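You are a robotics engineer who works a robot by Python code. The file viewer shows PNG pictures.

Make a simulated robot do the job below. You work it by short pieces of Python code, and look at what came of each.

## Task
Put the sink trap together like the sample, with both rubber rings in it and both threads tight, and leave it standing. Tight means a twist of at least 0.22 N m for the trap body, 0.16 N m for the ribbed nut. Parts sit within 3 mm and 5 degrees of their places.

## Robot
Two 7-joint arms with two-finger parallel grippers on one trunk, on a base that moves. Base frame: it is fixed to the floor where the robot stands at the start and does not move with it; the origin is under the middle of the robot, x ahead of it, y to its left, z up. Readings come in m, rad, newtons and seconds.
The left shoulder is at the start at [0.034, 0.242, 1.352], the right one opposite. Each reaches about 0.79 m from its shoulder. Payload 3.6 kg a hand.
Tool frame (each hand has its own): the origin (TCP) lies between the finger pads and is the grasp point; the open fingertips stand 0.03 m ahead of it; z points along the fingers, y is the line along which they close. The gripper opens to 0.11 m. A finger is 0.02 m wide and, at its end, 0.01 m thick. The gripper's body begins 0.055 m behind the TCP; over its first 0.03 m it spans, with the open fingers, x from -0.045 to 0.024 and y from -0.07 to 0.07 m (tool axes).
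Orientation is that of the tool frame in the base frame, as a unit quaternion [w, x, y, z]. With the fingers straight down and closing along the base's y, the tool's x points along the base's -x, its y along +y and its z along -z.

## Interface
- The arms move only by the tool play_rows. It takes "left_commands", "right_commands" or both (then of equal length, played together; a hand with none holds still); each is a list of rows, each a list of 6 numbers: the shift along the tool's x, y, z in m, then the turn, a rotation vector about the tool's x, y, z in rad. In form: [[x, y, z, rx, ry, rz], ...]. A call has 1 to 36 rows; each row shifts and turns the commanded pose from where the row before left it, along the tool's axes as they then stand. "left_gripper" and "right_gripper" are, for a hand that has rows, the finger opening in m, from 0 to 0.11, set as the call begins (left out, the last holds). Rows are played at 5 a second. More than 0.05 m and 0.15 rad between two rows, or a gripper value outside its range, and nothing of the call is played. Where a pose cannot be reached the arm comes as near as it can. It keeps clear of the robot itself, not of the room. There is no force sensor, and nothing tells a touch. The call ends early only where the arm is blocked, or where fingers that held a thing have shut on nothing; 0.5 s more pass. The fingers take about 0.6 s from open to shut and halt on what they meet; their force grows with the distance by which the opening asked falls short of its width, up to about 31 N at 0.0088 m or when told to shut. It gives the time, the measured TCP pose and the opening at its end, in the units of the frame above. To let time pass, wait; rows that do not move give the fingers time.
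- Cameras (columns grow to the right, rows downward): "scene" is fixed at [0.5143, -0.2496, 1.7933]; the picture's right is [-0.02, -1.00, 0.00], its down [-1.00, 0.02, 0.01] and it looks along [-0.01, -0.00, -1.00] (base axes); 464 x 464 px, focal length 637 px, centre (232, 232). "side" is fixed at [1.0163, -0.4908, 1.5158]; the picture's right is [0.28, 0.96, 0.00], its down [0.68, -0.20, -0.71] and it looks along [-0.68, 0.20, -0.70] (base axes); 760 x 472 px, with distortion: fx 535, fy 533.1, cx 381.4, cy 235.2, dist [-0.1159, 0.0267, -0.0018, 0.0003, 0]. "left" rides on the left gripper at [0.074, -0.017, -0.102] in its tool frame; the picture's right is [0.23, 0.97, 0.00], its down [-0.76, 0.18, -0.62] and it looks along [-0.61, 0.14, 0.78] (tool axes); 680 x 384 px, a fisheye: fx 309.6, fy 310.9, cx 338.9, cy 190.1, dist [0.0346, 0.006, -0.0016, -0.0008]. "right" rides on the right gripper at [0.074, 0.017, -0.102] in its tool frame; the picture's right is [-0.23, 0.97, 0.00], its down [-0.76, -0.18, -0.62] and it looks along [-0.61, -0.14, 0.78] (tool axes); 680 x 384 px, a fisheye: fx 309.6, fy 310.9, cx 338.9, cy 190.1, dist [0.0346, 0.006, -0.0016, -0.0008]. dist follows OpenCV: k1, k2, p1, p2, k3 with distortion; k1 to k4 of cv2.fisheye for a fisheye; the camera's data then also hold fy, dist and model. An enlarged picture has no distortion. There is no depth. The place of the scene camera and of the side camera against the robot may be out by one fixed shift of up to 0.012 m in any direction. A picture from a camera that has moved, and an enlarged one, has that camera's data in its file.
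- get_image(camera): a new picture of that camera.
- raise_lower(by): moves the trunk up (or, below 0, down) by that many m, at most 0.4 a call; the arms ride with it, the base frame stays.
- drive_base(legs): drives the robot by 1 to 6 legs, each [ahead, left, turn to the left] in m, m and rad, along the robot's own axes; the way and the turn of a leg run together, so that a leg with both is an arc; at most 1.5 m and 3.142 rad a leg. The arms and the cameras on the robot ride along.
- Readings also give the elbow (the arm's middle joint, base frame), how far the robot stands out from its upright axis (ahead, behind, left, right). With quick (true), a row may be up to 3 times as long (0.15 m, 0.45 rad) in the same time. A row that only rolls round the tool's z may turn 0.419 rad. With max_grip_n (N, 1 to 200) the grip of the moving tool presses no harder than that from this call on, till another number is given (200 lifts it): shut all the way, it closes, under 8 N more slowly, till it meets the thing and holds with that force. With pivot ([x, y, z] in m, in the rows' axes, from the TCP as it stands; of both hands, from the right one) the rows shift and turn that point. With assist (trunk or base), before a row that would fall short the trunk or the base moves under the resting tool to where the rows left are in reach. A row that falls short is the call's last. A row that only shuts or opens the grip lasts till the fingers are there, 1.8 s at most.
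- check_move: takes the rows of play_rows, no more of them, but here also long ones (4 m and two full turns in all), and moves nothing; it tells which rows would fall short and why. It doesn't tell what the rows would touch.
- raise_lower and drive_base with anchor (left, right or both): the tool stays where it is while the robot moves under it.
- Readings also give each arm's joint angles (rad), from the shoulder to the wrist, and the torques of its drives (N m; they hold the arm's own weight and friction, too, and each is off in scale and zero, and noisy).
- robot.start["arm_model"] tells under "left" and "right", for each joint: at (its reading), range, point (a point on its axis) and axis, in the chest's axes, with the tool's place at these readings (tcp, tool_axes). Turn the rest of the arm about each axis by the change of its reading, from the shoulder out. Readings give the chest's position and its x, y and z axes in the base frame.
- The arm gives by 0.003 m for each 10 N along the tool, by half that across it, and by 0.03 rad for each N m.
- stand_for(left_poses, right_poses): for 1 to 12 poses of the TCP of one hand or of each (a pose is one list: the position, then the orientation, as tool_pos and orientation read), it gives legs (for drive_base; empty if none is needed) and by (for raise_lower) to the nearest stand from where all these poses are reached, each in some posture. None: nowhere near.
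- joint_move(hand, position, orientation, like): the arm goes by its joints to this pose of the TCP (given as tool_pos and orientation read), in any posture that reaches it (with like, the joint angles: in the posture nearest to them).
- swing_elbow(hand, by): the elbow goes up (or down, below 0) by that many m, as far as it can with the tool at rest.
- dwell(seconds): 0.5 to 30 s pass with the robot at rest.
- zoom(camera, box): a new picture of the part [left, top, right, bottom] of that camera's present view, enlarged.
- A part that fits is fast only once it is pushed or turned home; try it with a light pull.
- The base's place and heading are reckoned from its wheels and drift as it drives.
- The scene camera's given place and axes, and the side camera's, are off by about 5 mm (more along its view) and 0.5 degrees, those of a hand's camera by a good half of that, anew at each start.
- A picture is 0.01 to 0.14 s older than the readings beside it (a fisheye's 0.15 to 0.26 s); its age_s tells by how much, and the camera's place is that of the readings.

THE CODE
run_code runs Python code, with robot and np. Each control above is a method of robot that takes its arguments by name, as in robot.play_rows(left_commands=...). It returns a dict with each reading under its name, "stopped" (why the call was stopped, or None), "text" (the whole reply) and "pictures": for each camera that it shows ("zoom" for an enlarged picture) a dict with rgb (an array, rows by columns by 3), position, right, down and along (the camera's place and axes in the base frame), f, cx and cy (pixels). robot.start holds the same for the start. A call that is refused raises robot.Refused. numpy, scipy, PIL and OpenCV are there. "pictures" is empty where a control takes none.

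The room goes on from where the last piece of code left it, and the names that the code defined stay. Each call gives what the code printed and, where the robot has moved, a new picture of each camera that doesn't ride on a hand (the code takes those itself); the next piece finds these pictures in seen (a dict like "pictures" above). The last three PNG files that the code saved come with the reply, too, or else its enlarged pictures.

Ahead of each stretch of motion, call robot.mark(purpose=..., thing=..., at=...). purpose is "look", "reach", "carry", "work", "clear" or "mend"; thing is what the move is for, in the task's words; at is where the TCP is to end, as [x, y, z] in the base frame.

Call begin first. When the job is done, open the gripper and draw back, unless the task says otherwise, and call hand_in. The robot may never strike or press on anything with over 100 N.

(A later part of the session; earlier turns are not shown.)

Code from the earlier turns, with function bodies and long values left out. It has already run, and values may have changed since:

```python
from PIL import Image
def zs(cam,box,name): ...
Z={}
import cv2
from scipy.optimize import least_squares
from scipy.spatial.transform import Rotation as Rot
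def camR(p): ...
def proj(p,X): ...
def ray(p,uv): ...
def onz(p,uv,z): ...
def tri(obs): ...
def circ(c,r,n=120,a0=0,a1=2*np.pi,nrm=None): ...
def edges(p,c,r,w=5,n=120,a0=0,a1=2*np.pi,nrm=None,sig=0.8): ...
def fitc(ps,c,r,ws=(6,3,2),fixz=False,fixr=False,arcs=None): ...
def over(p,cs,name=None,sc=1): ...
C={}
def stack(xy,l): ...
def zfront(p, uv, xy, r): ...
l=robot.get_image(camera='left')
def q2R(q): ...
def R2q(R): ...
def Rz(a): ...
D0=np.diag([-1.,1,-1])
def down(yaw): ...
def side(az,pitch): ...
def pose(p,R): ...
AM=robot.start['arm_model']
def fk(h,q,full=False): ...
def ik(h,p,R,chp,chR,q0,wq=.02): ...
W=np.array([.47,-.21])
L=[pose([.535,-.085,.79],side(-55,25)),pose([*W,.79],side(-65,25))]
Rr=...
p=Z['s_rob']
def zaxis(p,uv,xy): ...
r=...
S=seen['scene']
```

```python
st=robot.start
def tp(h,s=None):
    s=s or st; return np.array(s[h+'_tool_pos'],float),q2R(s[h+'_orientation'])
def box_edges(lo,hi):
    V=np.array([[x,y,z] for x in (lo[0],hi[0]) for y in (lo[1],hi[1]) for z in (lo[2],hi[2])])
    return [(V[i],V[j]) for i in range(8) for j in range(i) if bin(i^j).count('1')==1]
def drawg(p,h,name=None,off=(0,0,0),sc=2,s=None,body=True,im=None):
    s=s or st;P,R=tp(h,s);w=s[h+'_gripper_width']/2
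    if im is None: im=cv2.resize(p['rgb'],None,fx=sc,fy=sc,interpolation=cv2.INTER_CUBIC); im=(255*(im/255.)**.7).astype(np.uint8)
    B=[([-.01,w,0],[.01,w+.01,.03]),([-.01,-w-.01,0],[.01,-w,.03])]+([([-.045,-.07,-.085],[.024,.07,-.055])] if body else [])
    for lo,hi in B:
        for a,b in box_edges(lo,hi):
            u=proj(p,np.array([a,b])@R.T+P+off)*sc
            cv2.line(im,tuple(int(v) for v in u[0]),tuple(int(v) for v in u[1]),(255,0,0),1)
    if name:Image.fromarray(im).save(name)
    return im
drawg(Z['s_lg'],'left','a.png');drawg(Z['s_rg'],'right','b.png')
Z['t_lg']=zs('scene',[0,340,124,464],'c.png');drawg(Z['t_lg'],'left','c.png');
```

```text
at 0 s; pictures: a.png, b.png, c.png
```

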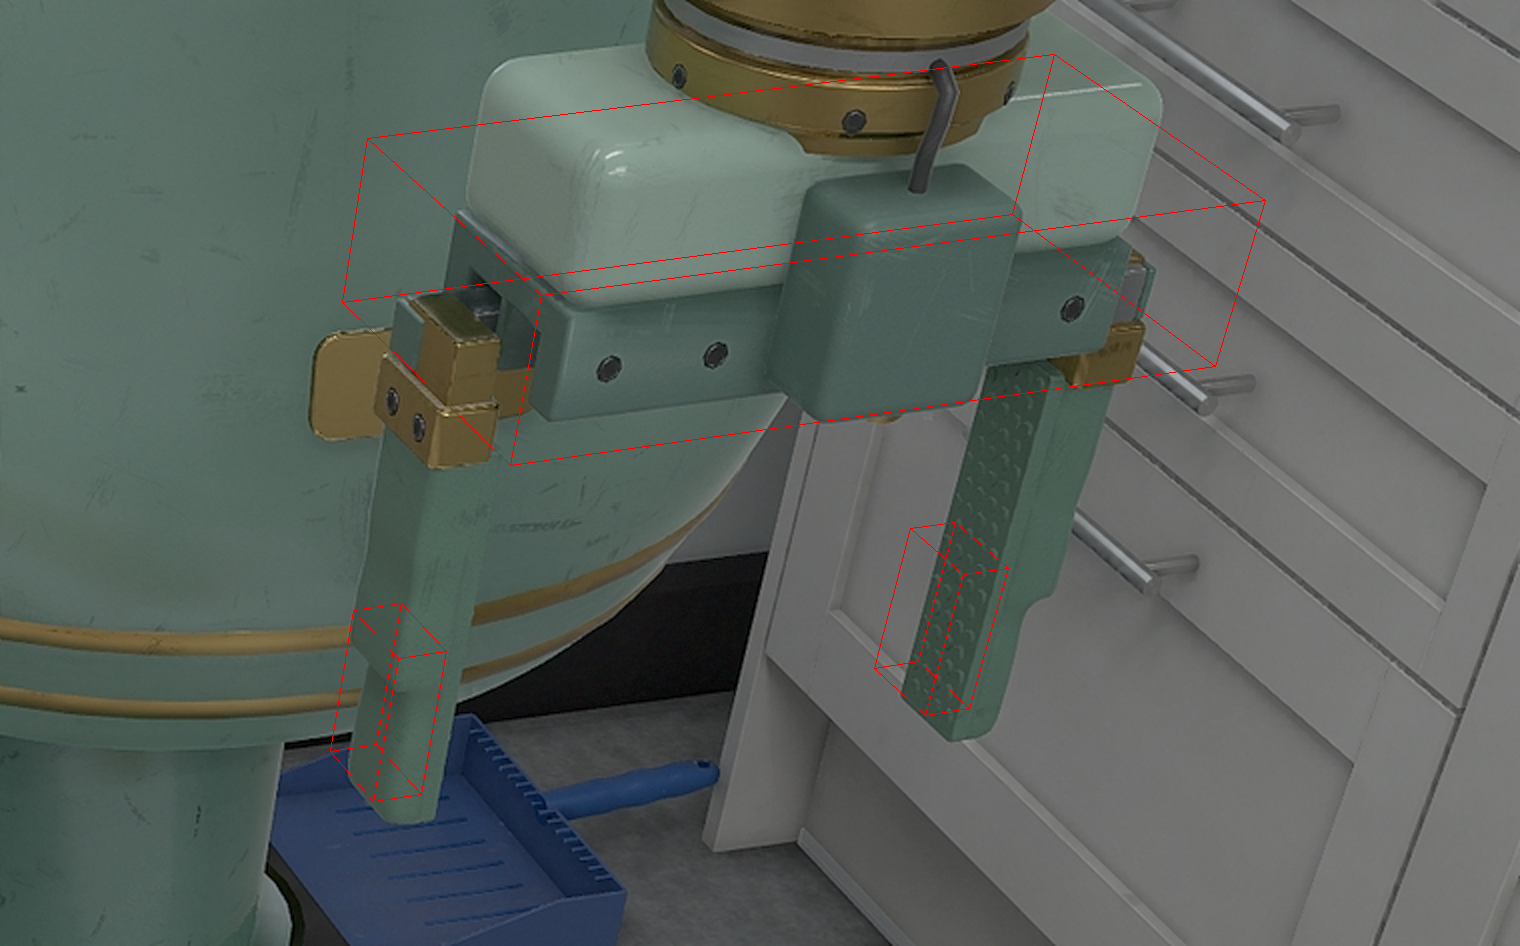

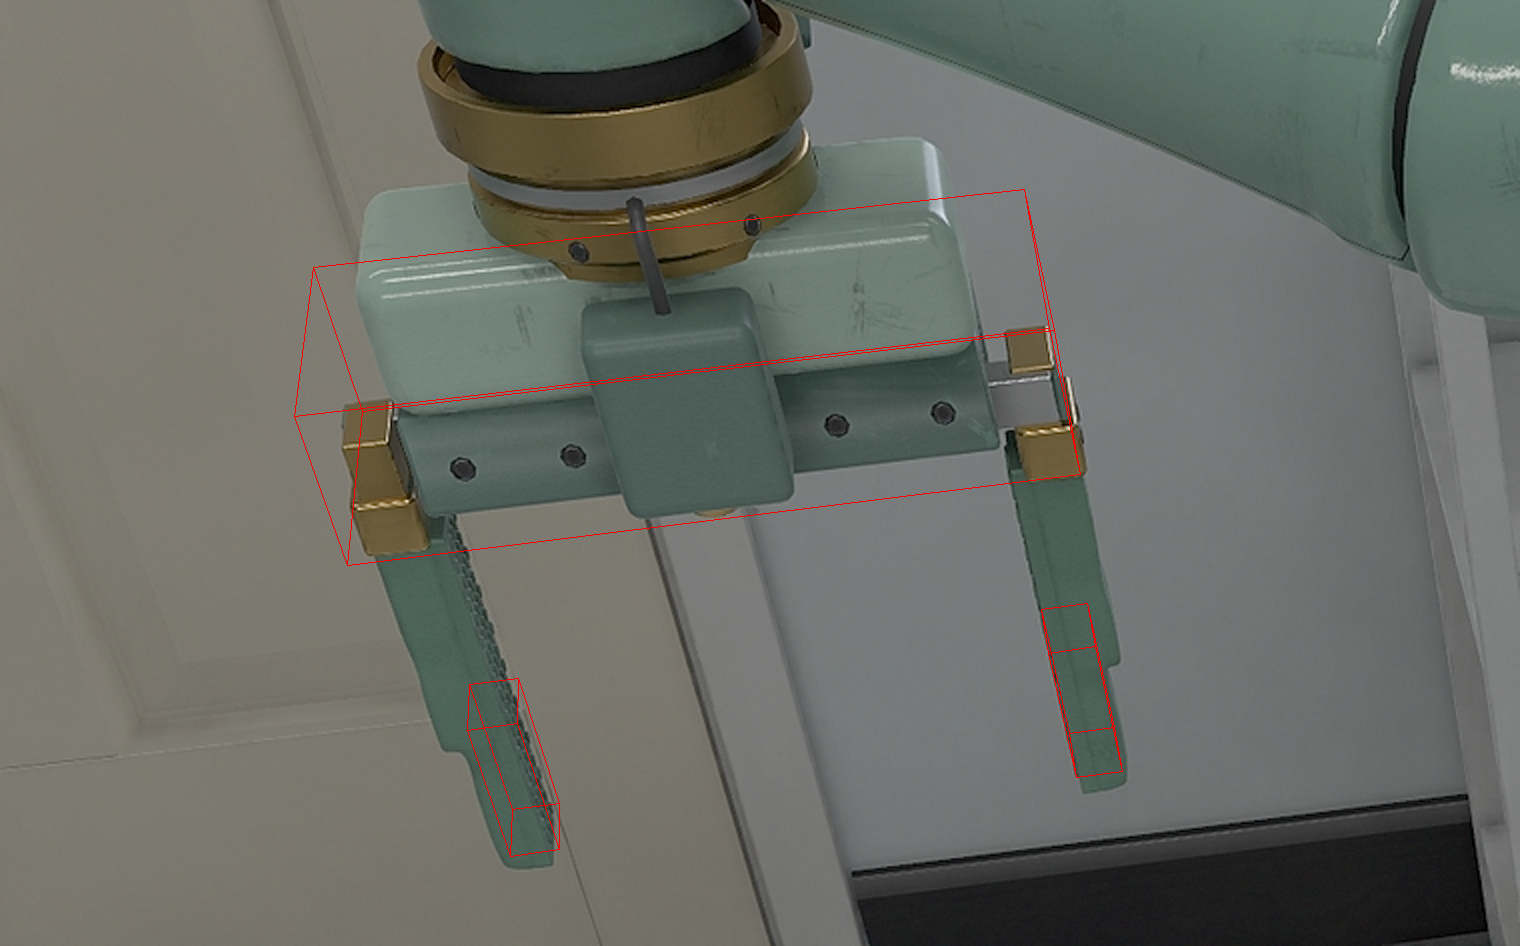

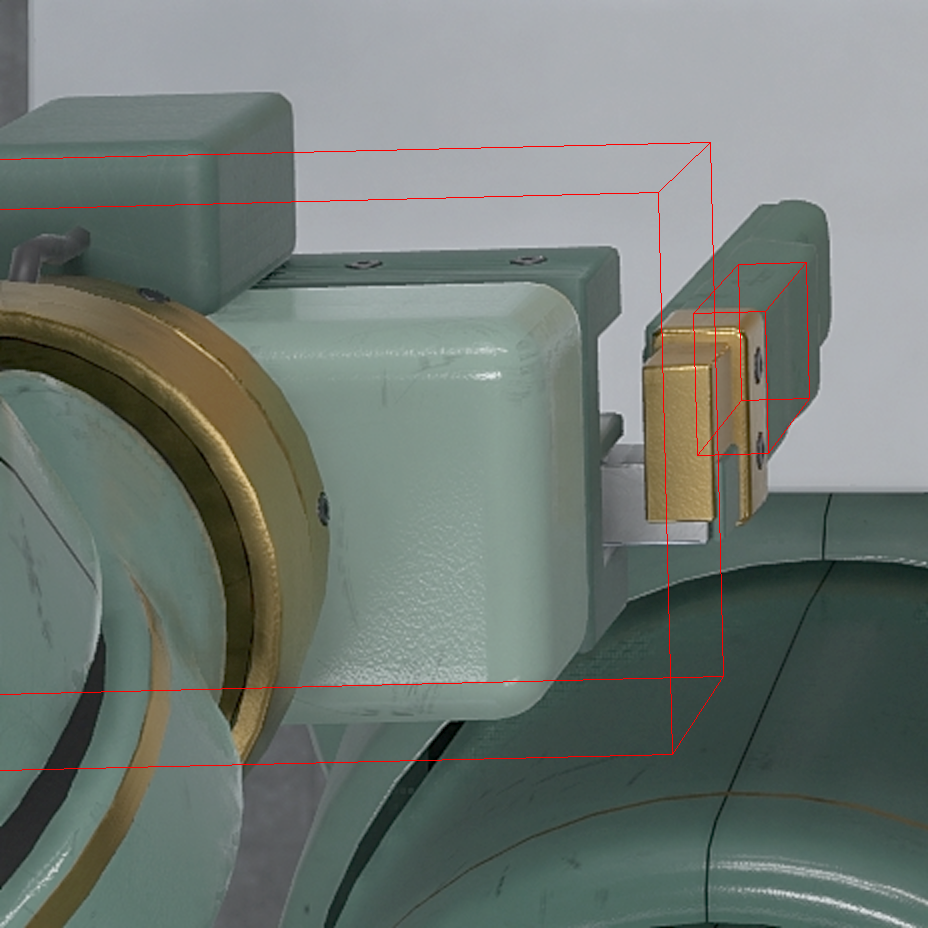

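```python
P,R=tp('left')
for nm,a,b in [('screw_out',(609,369),(528,260)),('screw_in',(716,354),(363,264)),('tip',(407,823),(800,201)),('housing bottom corner',(548,421),(617,247)),('side screw1',(418,427),(758,366)),('side screw2',(392,401),(761,451)),('carrier top',(455,345),(711,364)),('bump bottom corner',(818,422),(290,94))]:
    X,e=tri([(Z['s_lg'],np.array(a)/2),(Z['t_lg'],np.array(b)/2)]);print(nm,R.T@(X-P),e)
Z['l_cup']=zs('left',[250,105,330,170],'a.png')
Z['l_body']=zs('left',[70,35,200,135],'b.png')
Z['l_pipe']=zs('left',[55,130,145,210],'c.png')
over(Z['l_cup'],[C['cup_i'],C['cup_o']],'a.png');over(Z['l_body'],[C['body_i'],C['red_o']],'b.png');over(Z['l_pipe'],[C['pipe_i'],C['pipe_f']],'c.png');
```

```text
screw_out [-0.0329 -0.0477 -0.0642] [0.0009 0.0009]
screw_in [-0.0329 -0.0268 -0.0642] [0.0008 0.0008]
tip [-0.0195 -0.0637  0.0296] [0.0009 0.0009]
housing bottom corner [-0.0323 -0.0572 -0.0557] [0.0007 0.0007]
side screw1 [-0.015  -0.0733 -0.0489] [0.001 0.001]
side screw2 [-0.0039 -0.0733 -0.0488] [0.0011 0.0011]
carrier top [-0.0194 -0.071  -0.0656] [0.0008 0.0008]
bump bottom corner [-0.0538 -0.017  -0.0599] [0.0006 0.0006]
at 0 s; pictures: a.png, b.png, c.png
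```

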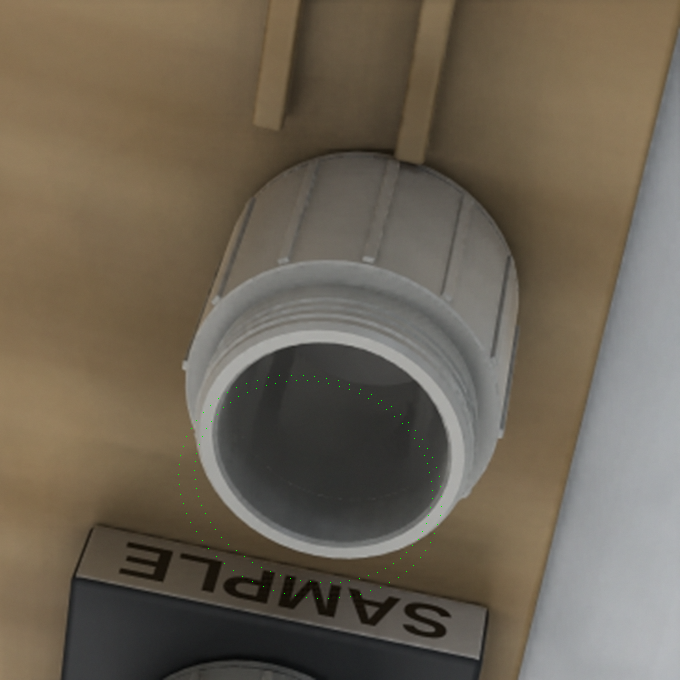

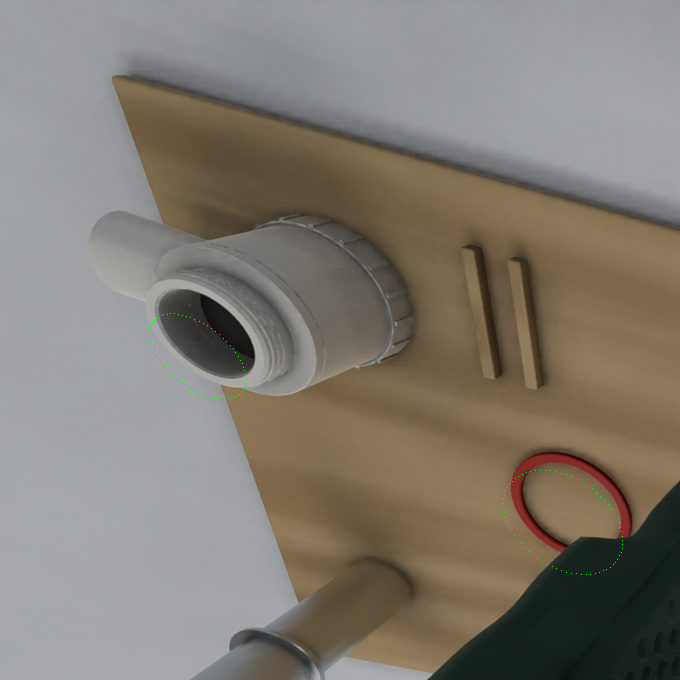

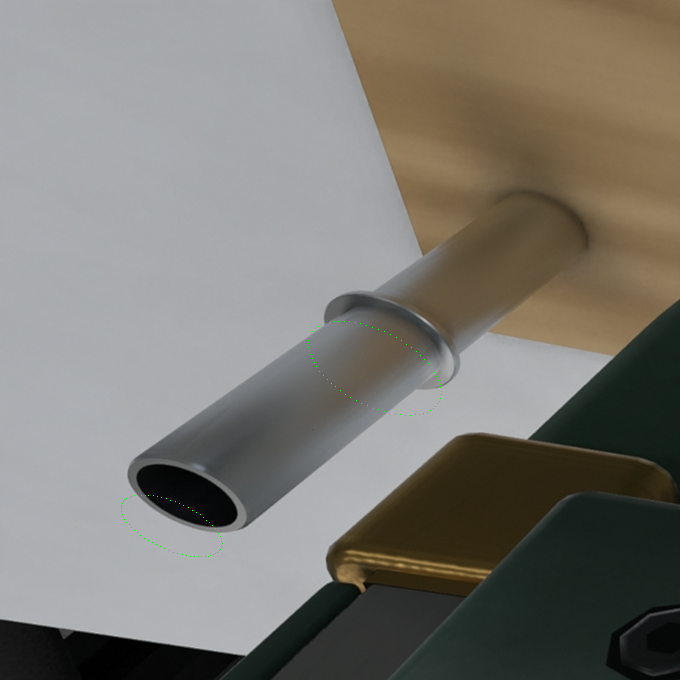

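```python
Z['r_leg']=zs('right',[440,0,640,110],'a.png')
Z['r_leg2']=zs('right',[0,0,220,160],'b.png')
for k,n in [('r_leg','a.png'),('r_leg2','b.png')]:
    Image.fromarray((255*(Z[k]['rgb']/255.)**.55).astype(np.uint8)).save(n)
Z['l_leg']=zs('left',[380,0,600,160],'c.png')
```

```text
at 0 s; pictures: a.png, b.png, c.png
```

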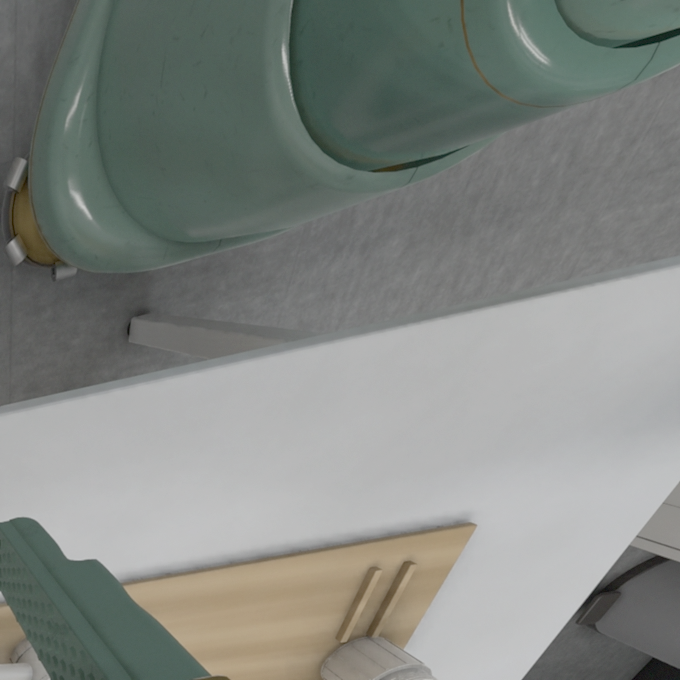

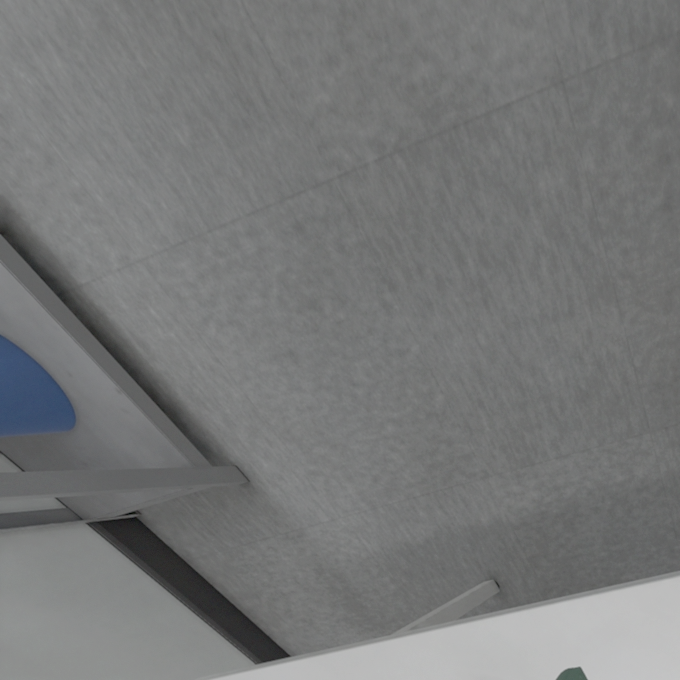

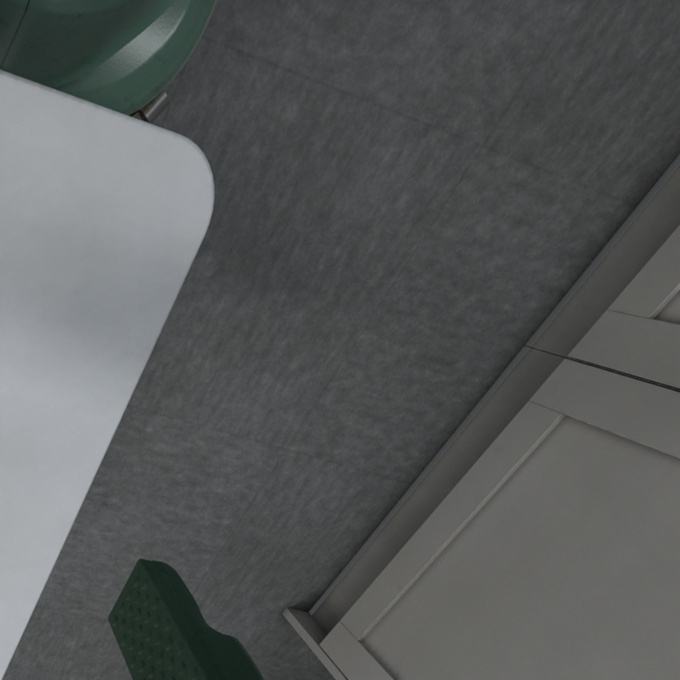

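```python
p=Z['r_leg']
print('leg foot',onz(p,[(131,318),(128,340),(146,313)],0))
print('leg upper', zaxis(p,(300,331),onz(p,[(146,313)],0)[0][:2]))
print('wheel',onz(p,[(60,280),(10,255),(10,190)],.02))
for z in (.05,.12): print('base outline',z,onz(p,[(100,272),(160,266),(220,250),(280,232),(30,190)],z))
print('base upper',onz(p,[(375,198),(460,160)],.4))
p=Z['t_lg'];print(onz(p,[(415,280),(415,247),(400,396)],.45))
```

```text
leg foot [[ 0.2969 -0.0021  0.    ]
 [ 0.3325 -0.0031  0.    ]
 [ 0.2952  0.0243  0.    ]]
leg upper (array([0.292 , 0.0254, 0.3967]), np.float64(0.0033539396662469346))
wheel [[ 0.2056 -0.1427  0.02  ]
 [ 0.1499 -0.2295  0.02  ]
 [ 0.065  -0.229   0.02  ]]
base outline 0.05 [[ 0.207  -0.0864  0.05  ]
 [ 0.2219  0.0133  0.05  ]
 [ 0.2224  0.1087  0.05  ]
 [ 0.2201  0.2006  0.05  ]
 [ 0.073  -0.2061  0.05  ]]
base outline 0.12 [[ 0.2    -0.1152  0.12  ]
 [ 0.214  -0.0216  0.12  ]
 [ 0.2144  0.068   0.12  ]
 [ 0.2123  0.1542  0.12  ]
 [ 0.0742 -0.2275  0.12  ]]
base upper [[0.1733 0.0635 0.4   ]
 [0.1602 0.1406 0.4   ]]
[[0.1262 0.0127 0.45  ]
 [0.1449 0.0122 0.45  ]
 [0.0609 0.0228 0.45  ]]
at 0 s; pictures: none, as the robot has not moved
```

```python
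def show(s):
    print('t',s['time'],'stopped',s['stopped'])
    for h in ('left','right'):
        P,R=tp(h,s);print(h,P,'z',R[:,2],'yaw %.2f'%np.degrees(np.arctan2(-R[0,1],R[1,1])),'w',s[h+'_gripper_width'],'\n   q',np.array(s[h+'_joint angles']),'tau',np.array(s[h+'_joint torques']),'elb',np.array(s[h+'_elbow']))
robot.mark(purpose='reach',thing='sink trap parts',at=[0.39,-0.09,0.92])
st=robot.drive_base(legs=[[0.035,-0.092,0.12]]);print(st['stopped'],st['robot x, y, heading'])
if not st['stopped']:
    st=robot.raise_lower(by=-0.19)
print(st['text'])
```

```text
None [0.0416, -0.0923, 0.124]
time: 4.2
left_tool_pos: [0.388, -0.0941, 0.9341]
left_orientation: [0.0, -0.06, 0.998, -0.001]
left_gripper_width: 0.1102
left_joint angles: [2.004, 0.023, -1.909, 1.925, -1.819, 1.386, -1.707]
left_joint torques: [13.03, 0.79, 6.4, -1.03, -0.11, -0.05, -0.02]
left_elbow: [0.3942, 0.1764, 1.2324]
right_tool_pos: [0.2741, -0.6378, 0.8999]
right_orientation: [0.001, -0.061, 0.998, 0.0]
right_gripper_width: 0.1099
right_joint angles: [1.349, 0.272, 1.686, 2.105, 1.133, 2.189, 0.005]
right_joint torques: [6.92, 3.47, -6.35, 2.4, 0.04, 0.05, 0.14]
right_elbow: [0.4304, -0.3989, 1.0459]
trunk travel left (down, up): [-0.276, 0.487]
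robot x, y, heading: [0.0414, -0.0922, 0.122]
stands out: [0.451, 0.308, 0.304, 0.642]
chest position: [0.101, -0.0834, 1.1632]
chest axes: [[0.9782, 0.1204, -0.1694], [-0.1221, 0.9925, 0.0002], [0.1682, 0.0205, 0.9855]]
at 4 s; pictures: scene, side
```

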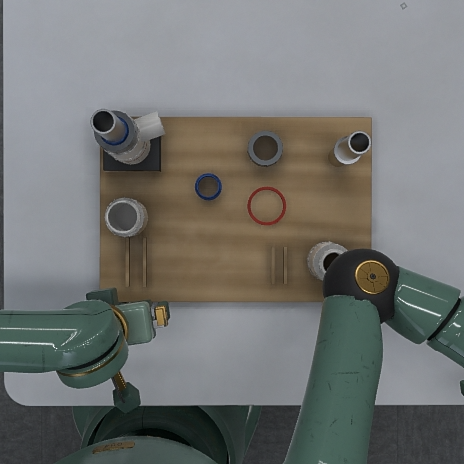

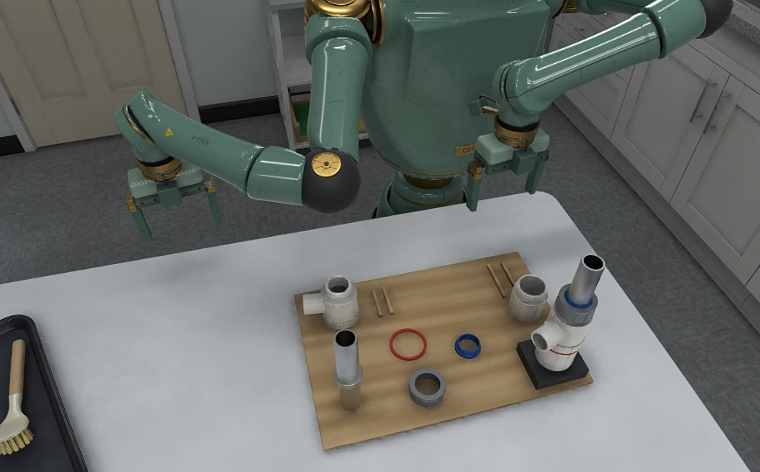

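```python
OFF=np.array([.0095,-.0037,0])
Z['s_lg2']=zs('side',[450,90,570,215],'a.png');drawg(Z['s_lg2'],'left','a.png',off=OFF,body=False)
Z['t_lg2']=zs('scene',[60,280,195,415],'b.png');drawg(Z['t_lg2'],'left','b.png',off=OFF,body=False)
Z['s_rg2']=zs('side',[110,155,240,245],'c.png');drawg(Z['s_rg2'],'right','c.png',off=OFF,body=False);
st1=st
```

```text
at 4 s; pictures: a.png, b.png, c.png
```

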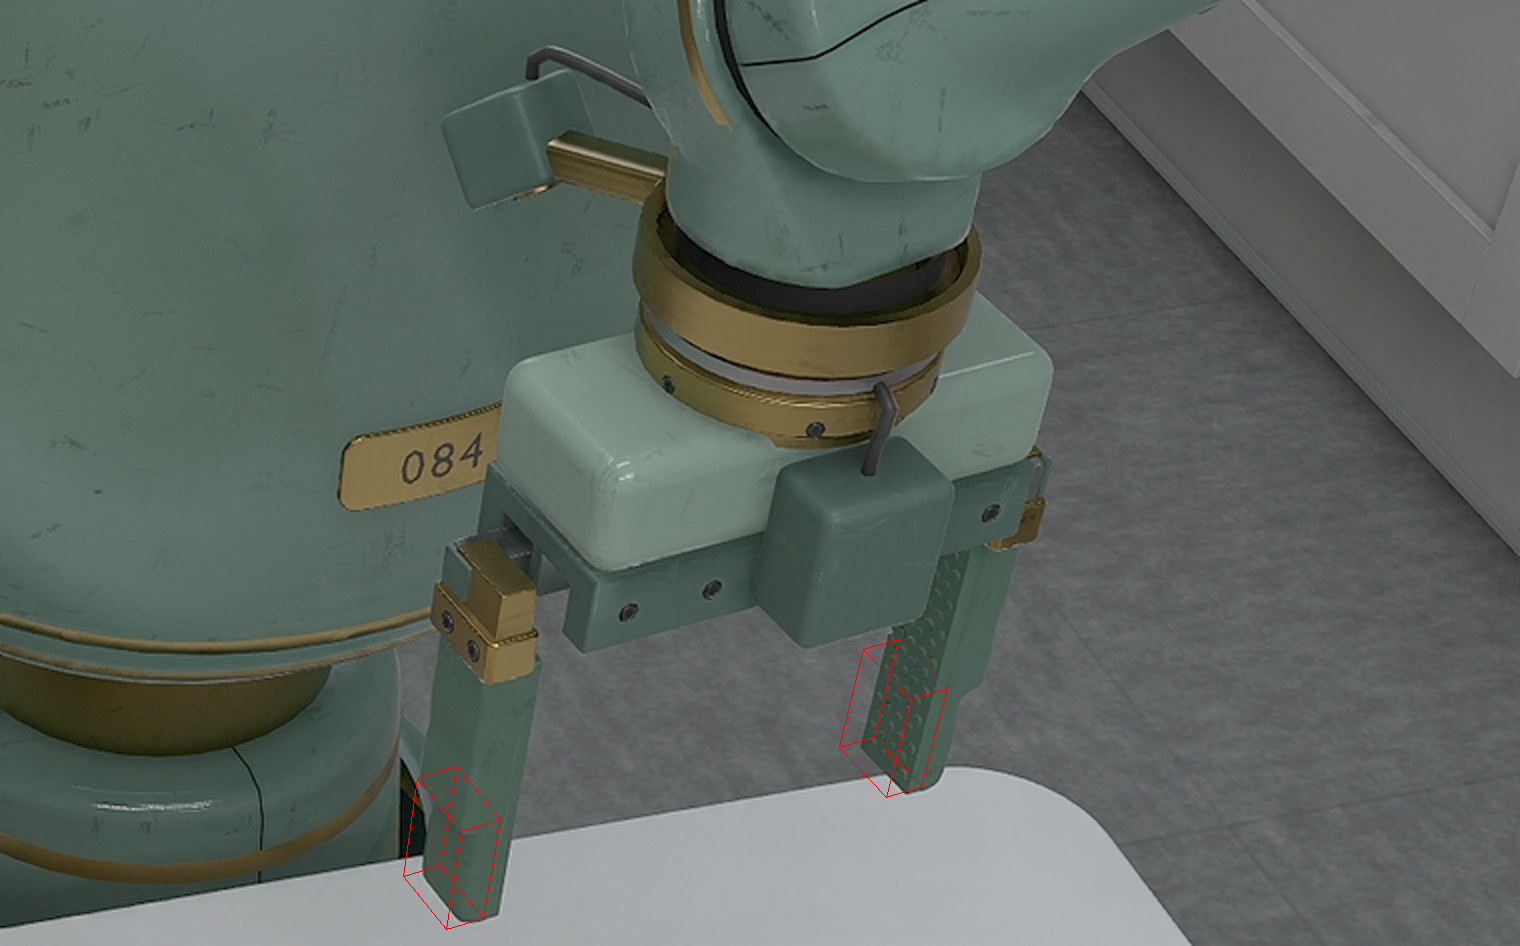

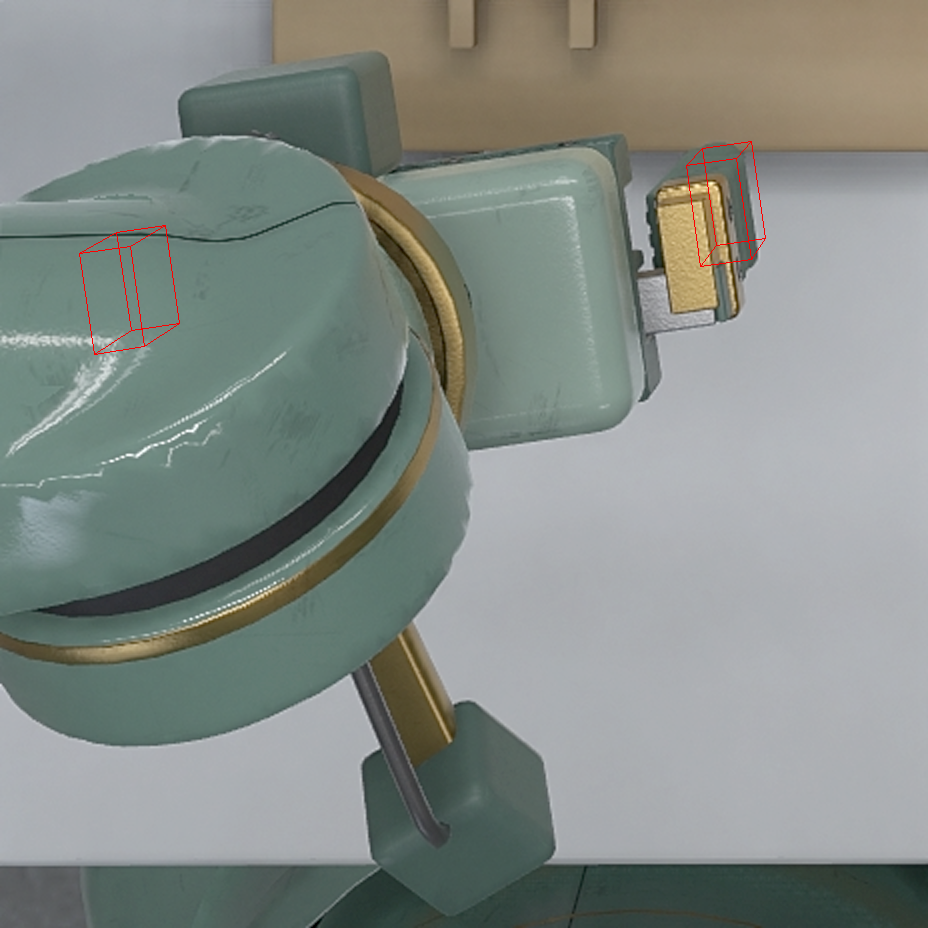

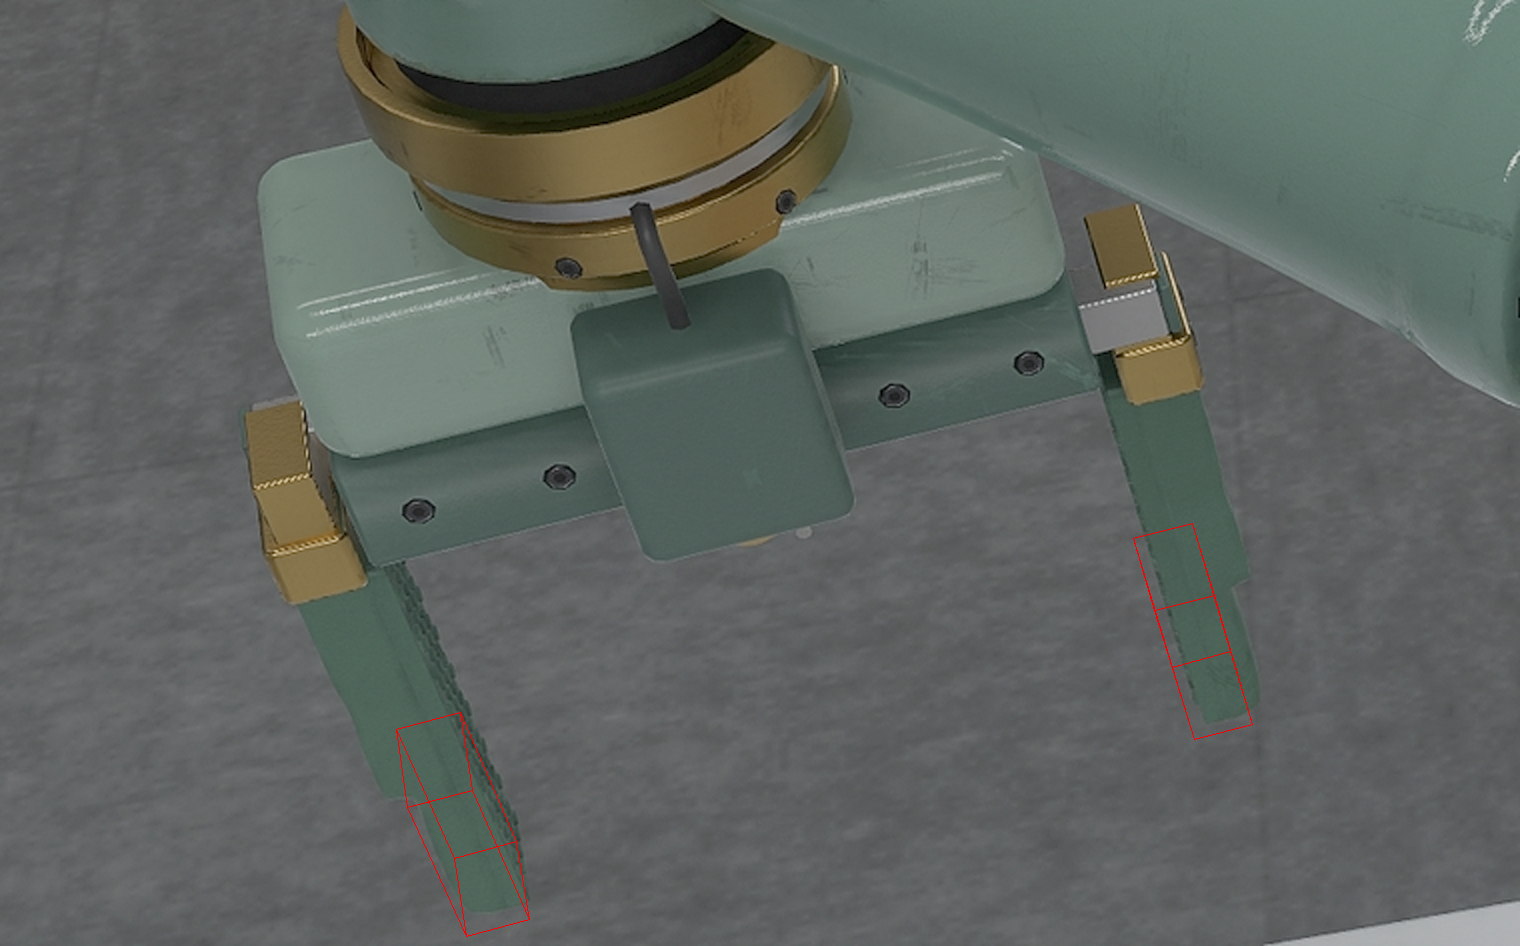

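```python
def gam(im,g=.6): return (255*(im/255.)**g).astype(np.uint8)
def hz(h,box,key,name=None,g=.7):
    p=robot.zoom(camera=h,box=box)['pictures']['zoom'];p['cam']=h;p['st']=st;Z[key]=p
    if name: Image.fromarray(gam(p['rgb'],g)).save(name)
    return p
for k,p in Z.items():
    p['cam']={'s':'side','t':'scene','l':'left','r':'right'}[k[0]];p['st']=st1 if k in('s_lg2','t_lg2','s_rg2') else robot.start
hz('right',[110,70,540,330],'r_f');drawg(Z['r_f'],'right','a.png',body=False)
hz('left',[120,70,560,330],'l_f');drawg(Z['l_f'],'left','b.png',body=False)
for k,h in(('r_f','right'),('l_f','left'),('l_cup','left'),('r_leg','right')):
    p=Z[k];P,R=tp(h,p['st']);print(k,R.T@(p['position']-P),camR(p)@R,p['f'],p['cx'],p['cy'])
```

```text
r_f [ 0.0723  0.0172 -0.102 ] [[-0.2264  0.974  -0.001 ]
 [-0.7629 -0.178  -0.6216]
 [-0.6056 -0.14    0.7833]] 386.4 370.2 321.8
l_f [ 0.0724 -0.0155 -0.1018] [[ 0.2294  0.9733 -0.0006]
 [-0.7613  0.179  -0.6232]
 [-0.6065  0.1434  0.782 ]] 375.3 337.4 322.6
l_cup [ 0.0733 -0.0162 -0.1015] [[ 0.2272  0.9739 -0.0007]
 [-0.7622  0.1773 -0.6226]
 [-0.6062  0.142   0.7825]] 2495.1 751.2 779.1
r_leg [ 0.0739  0.0183 -0.1016] [[-0.2269  0.9739 -0.0029]
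 [-0.7609 -0.1791 -0.6237]
 [-0.6079 -0.1393  0.7817]] 518.4 -178.7 680.2
at 4 s; pictures: a.png, b.png
```

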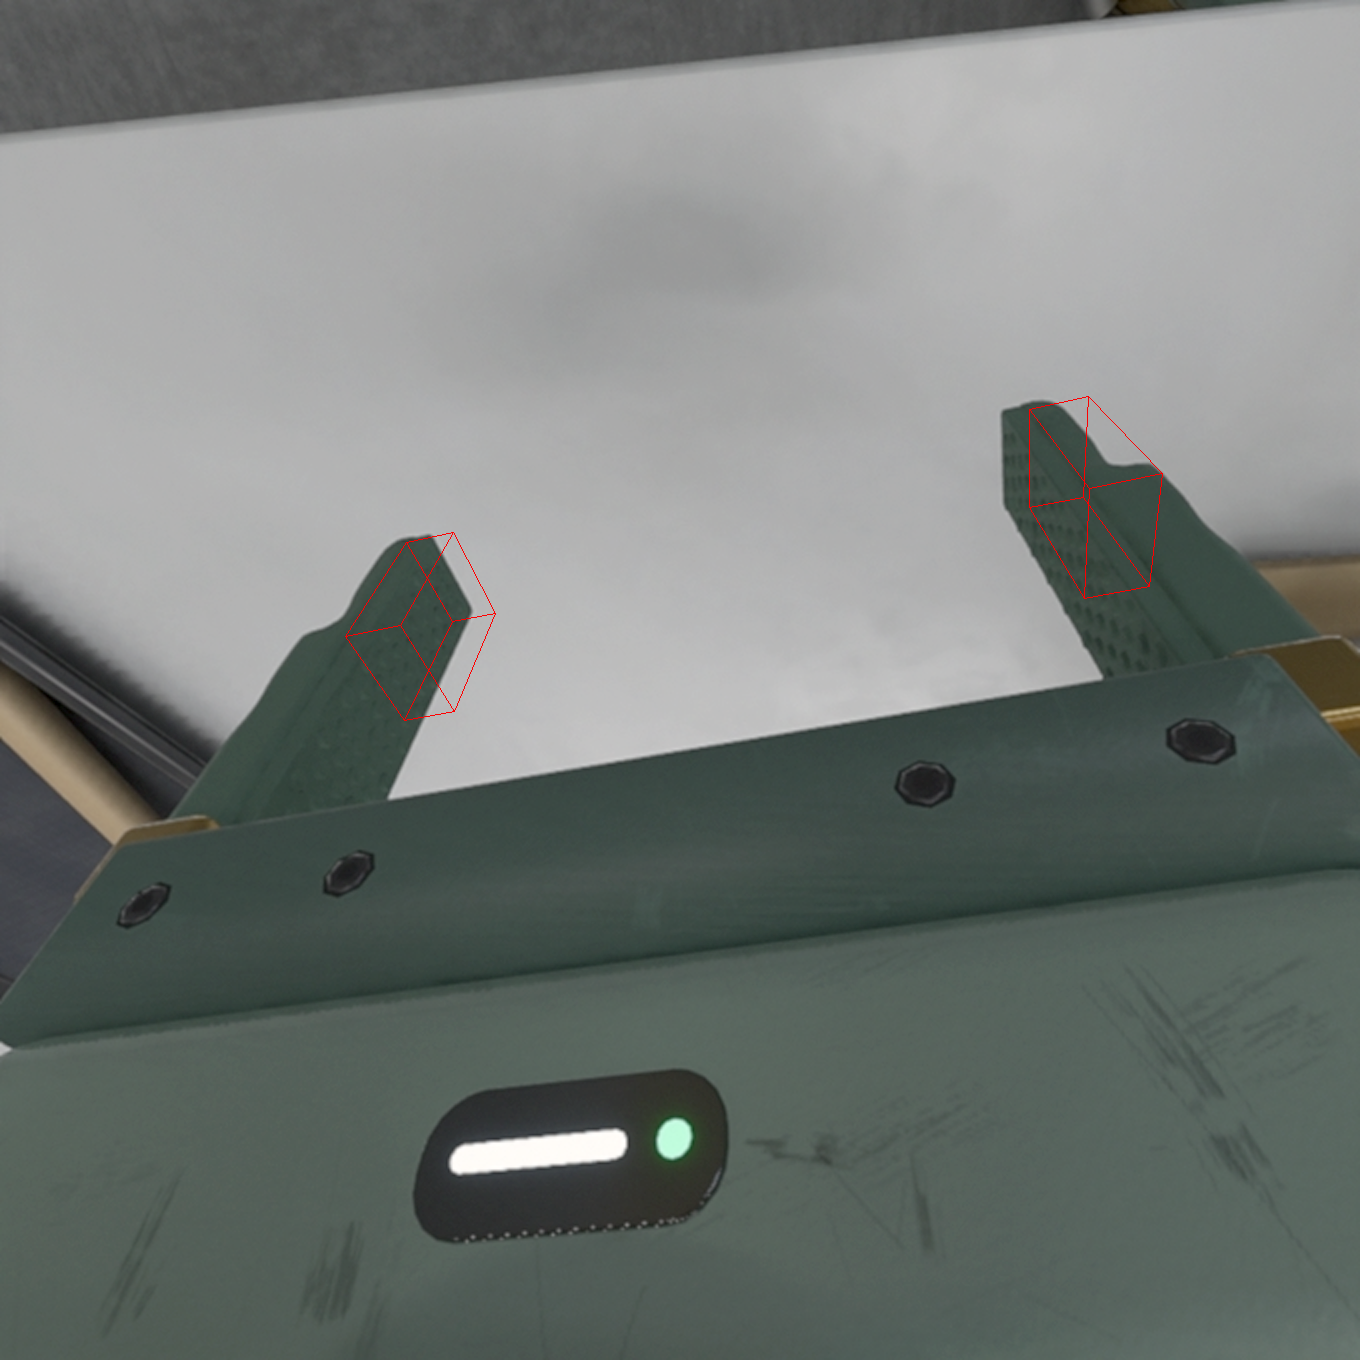

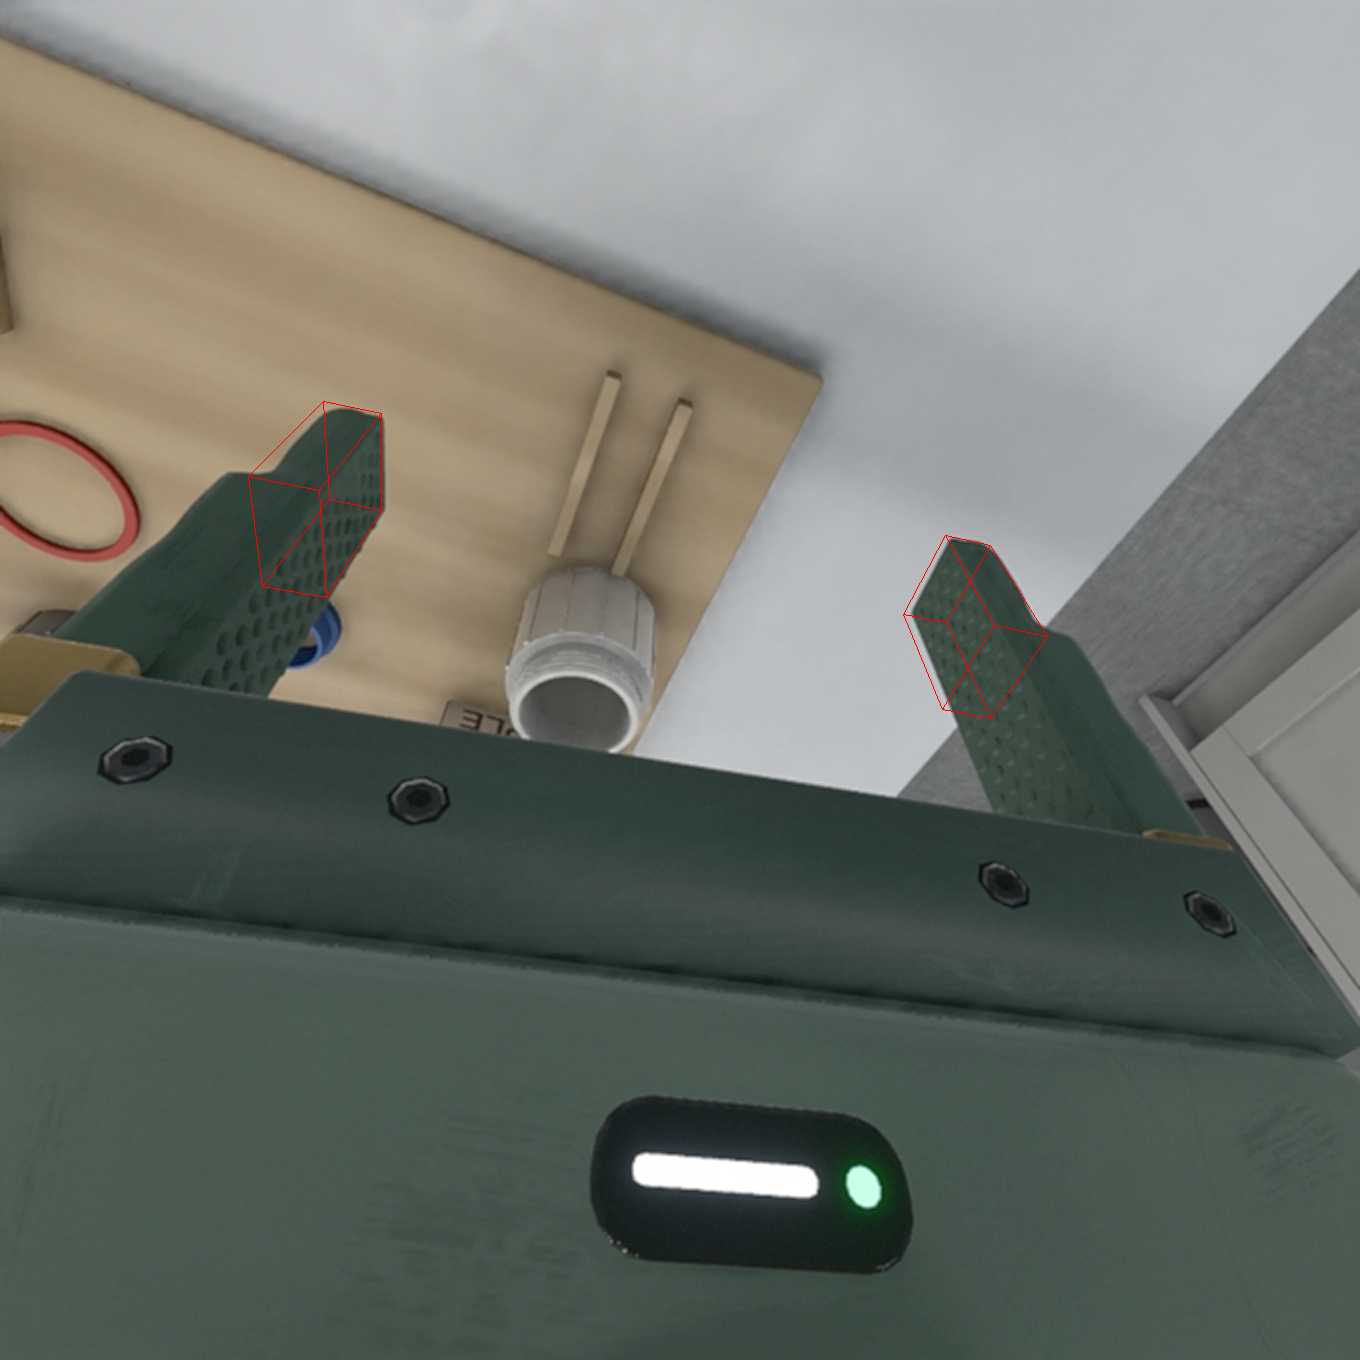

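```python
NOM={'left':(np.array([.074,-.017,-.102]),camR(Z['l_cup'])@tp('left',robot.start)[1]),'right':(np.array([.074,.017,-.102]),camR(Z['r_f'])@tp('right',st1)[1]),
     'scene':(Z['t_cup']['position'].copy(),camR(Z['t_cup'])),'side':(Z['s_cup']['position'].copy(),camR(Z['s_cup']))}
# gripper features: (picture, hand, kind, sx, sy, uv at 2x)
GO=[]
def addg(k,h,l,sc=2):
    for kind,sx,sy,uv in l: GO.append((k,h,kind,sx,sy,np.array(uv)/sc))
addg('s_lg','left',[('so',-1,-1,(609,369)),('si',-1,-1,(716,354)),('so',-1,1,(1072,309)),('ss',-1,-1,(418,427)),('ss',1,-1,(392,401)),('tc',-1,-1,(407,824)),('tc',-1,1,(975,740)),('ct',-1,-1,(455,345))])
addg('t_lg','left',[('so',-1,-1,(528,260)),('si',-1,-1,(363,264)),('ss',-1,-1,(758,366)),('ss',1,-1,(761,451)),('tc',-1,-1,(795,200)),('ct',-1,-1,(711,364))])
addg('s_rg','right',[('so',-1,-1,(463,468)),('si',-1,-1,(573,456)),('si',-1,1,(836,425)),('so',-1,1,(943,412)),('tc',-1,-1,(530,868)),('tc',-1,1,(1104,791))])
addg('s_lg2','left',[('so',-1,-1,(628,611)),('si',-1,-1,(712,589)),('so',-1,1,(990,512)),('ss',-1,-1,(473,650)),('ss',1,-1,(447,621)),('tc',-1,-1,(480,920)),('tc',-1,1,(922,792)),('ct',-1,-1,(503,594))])
addg('t_lg2','left',[('ct',-1,-1,(703,203)),('tc',-1,-1,(720,143))])
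addg('s_rg2','right',[('so',-1,-1,(418,511)),('si',-1,-1,(559,477)),('si',-1,1,(894,396)),('so',-1,1,(1029,362)),('tc',-1,-1,(495,911)),('tc',-1,1,(1231,718))])
addg('r_f','right',[('so',1,-1,(143,905)),('si',1,-1,(349,872)),('si',1,1,(925,783)),('so',1,1,(1201,740)),('ti',1,-1,(431,535)),('ti',-1,-1,(472,611)),('ti',1,1,(1002,410)),('ti',-1,1,(1004,506))])
addg('l_f','left',[('so',1,-1,(135,759)),('si',1,-1,(419,799)),('si',1,1,(1004,884)),('so',1,1,(1210,914)),('ti',1,-1,(383,415)),('ti',-1,-1,(384,510)),('ti',1,1,(950,540)),('ti',-1,1,(912,615))])
PO={'red':[('t_rings',(345,266.5)),('s_red',(381,235)),('l_body',(571,507))],'blue':[('t_rings',(88,180.5)),('s_blue',(392,196))],'nut':[('t_nut',(235.5,225.5)),('s_nut',(379,217))],
 'cup':[('t_cup',(206.5,220)),('s_cup',(396,141)),('l_cup',(332,444))],'body':[('t_body',(212,242)),('s_body',(422,105)),('l_body',(205,333))],
 'pipe':[('t_pipe',(283.5,193)),('s_pipe',(359,82)),('l_pipe',(187,496))],'spipe':[('t_sample',(100,144)),('s_sample',(454,48.5))],
 'railA':[('t_cup',(338,342)),('s_cup',(178,219)),('l_cup',(268,127)),('l_f',(277.5,277))],'railB':[('t_lg2',(291,23.5)),('l_f',(306.5,188.5))],'railC':[('t_lg2',(231,23.5)),('l_f',(342.5,203))]}
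PH={'red':.003,'blue':.015,'nut':.024,'cup':.0635,'body':.084,'pipe':.1755,'railA':.005,'railB':.005,'railC':.005}
def gfeat(kind,sx,sy,w,g):
    return np.array({'so':[sx*g[0],sy*g[1],g[3]],'si':[sx*g[0],sy*g[2],g[3]],'ss':[sx*g[4],sy*(w/2+g[5]),g[6]],'tc':[sx*.0096,sy*(w/2+.005),.0296],'ti':[sx*.0098,sy*w/2,.0298],'ct':[sx*g[7],sy*(w/2+g[8]),g[9]]}[kind])
G0=np.array([.0234,.044,.023,-.064,.0055,.0146,-.0485,.01,.012,-.065])
CAMS=['scene','side','left','right']
def rv(v): return Rot.from_rotvec(v).as_matrix()
def bundle(verbose=True):
    global CAL,GF,PT
    keys=sorted({(Z[k]['st']['time'],h) for k,h,*_ in GO}|{(Z[k]['st']['time'],Z[k]['cam']) for l in PO.values() for k,_ in l if Z[k]['cam'] in('left','right')})
    names=list(PO);X0=np.array([tri([(Z[k],uv) for k,uv in PO[n]])[0] for n in names])
    def unpack(x):
        cal={c:(NOM[c][0]+x[6*i:6*i+3],rv(x[6*i+3:6*i+6])@NOM[c][1]) for i,c in enumerate(CAMS)}
        return cal,x[24:27],G0+x[27:37],x[37],x[38:38+6*len(keys)].reshape(-1,6),X0+x[38+6*len(keys):].reshape(-1,3)
    def res(x):
        cal,dr,g,zb,tn,X=unpack(x);cache={}
        def tool(s,h):
            k=(s['time'],h)
            if k not in cache:
                P,R=tp(h,s);e=tn[keys.index(k)];P=P+e[:3];R=rv(e[3:])@R
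                if s['time']==0: P=Rz(dr[2])@P+np.r_[dr[:2],0];R=Rz(dr[2])@R
                cache[k]=(P,R)
            return cache[k]
        def r1(p,Xw,uv):
            c,M=cal[p['cam']]
            if p['cam'] in('left','right'):
                P,R=tool(p['st'],p['cam']);Xw=R.T@(Xw-P)
            v=M@(Xw-c);d=np.array([(uv[0]-p['cx'])/p['f'],(uv[1]-p['cy'])/p['f'],1]);d/=np.linalg.norm(d)
            return np.cross(v,d)/.00025
        o=[]
        for k,h,kind,sx,sy,uv in GO:
            p=Z[k];P,R=tool(p['st'],h);o.append(r1(p,P+R@gfeat(kind,sx,sy,p['st'][h+'_gripper_width'],g),uv)*(.6 if kind=='tc' else 1)*(2 if p['cam']==h else 1))
        for n,Xi in zip(names,X):
            for k,uv in PO[n]: o.append(r1(Z[k],Xi,uv))
            if n in PH:o.append([(Xi[2]-.76-zb-PH[n])/.001])
        o+= [x[:12]/np.tile([.01]*3+[.009]*3,2),x[12:24]/np.tile([.003]*3+[.005]*3,2),dr/[.004,.004,.006],x[27:37]/.002,(tn/([.0005]*3+[.002]*3)).ravel()]
        return np.concatenate(o)
    s=least_squares(res,np.zeros(38+6*len(keys)+3*len(names)),x_scale=.001,loss='soft_l1',f_scale=2,diff_step=None)
    CAL,dr,GF,zb,tn,X=unpack(s.x);PT=dict(zip(names,X))
    if verbose:
        sd=np.sqrt(np.diag(np.linalg.inv(s.jac.T@s.jac)))
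        print('rms',np.sqrt(np.mean(s.fun**2)),'max',abs(s.fun).max());print(s.x[:24].reshape(4,6));print('drift',dr,'board',.76+zb,sd[37],'g',GF)
        for n,e in zip(names,sd[-3*len(names):].reshape(-1,3)):print(n,PT[n],e)
bundle()
def cp(p,frame='world'):
    "calibrated copy of a picture"
    c,M=CAL[p['cam']];q=dict(p)
    if p['cam'] in('left','right') and frame=='world':
        P,R=p.get('tool') or tp(p['cam'],p['st']);c=P+R@c;M=M@R.T
    q['position']=c;q['right'],q['down'],q['along']=M;return q
```

```text
rms 0.888330670856547 max 3.85694151271429
[[-0.0092  0.005  -0.0102  0.0018 -0.0037  0.0005]
 [-0.0083  0.0045 -0.0104 -0.0085  0.0041  0.0045]
 [-0.0025  0.0011  0.0008 -0.003   0.0003  0.0013]
 [-0.0034  0.004  -0.0018 -0.0087 -0.0033 -0.0008]]
drift [ 0.0016 -0.0007 -0.0006] board 0.7600626517457443 0.0008445486323285948 g [ 0.0227  0.0455  0.0249 -0.0629  0.0055  0.0159 -0.0479  0.0095  0.0134 -0.0644]
red [ 0.5372 -0.3068  0.7629] [0.0006 0.0006 0.0008]
blue [ 0.57   -0.2139  0.7756] [0.0006 0.0006 0.0009]
nut [ 0.6277 -0.3056  0.7832] [0.0006 0.0007 0.001 ]
cup [ 0.5239 -0.0861  0.8243] [0.0006 0.0006 0.0007]
body [ 0.4471 -0.4001  0.8422] [0.0007 0.0005 0.0008]
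pipe [ 0.6142 -0.4224  0.9317] [0.0007 0.0007 0.0008]
spipe [ 0.6374 -0.0949  1.0035] [0.0007 0.0008 0.0009]
railA [ 0.4912 -0.1107  0.7668] [0.0006 0.0006 0.0008]
railB [ 0.4126 -0.1089  0.7657] [0.0006 0.0006 0.001 ]
railC [ 0.4134 -0.0811  0.7662] [0.0006 0.0006 0.0011]
at 4 s; pictures: none, as the robot has not moved
```

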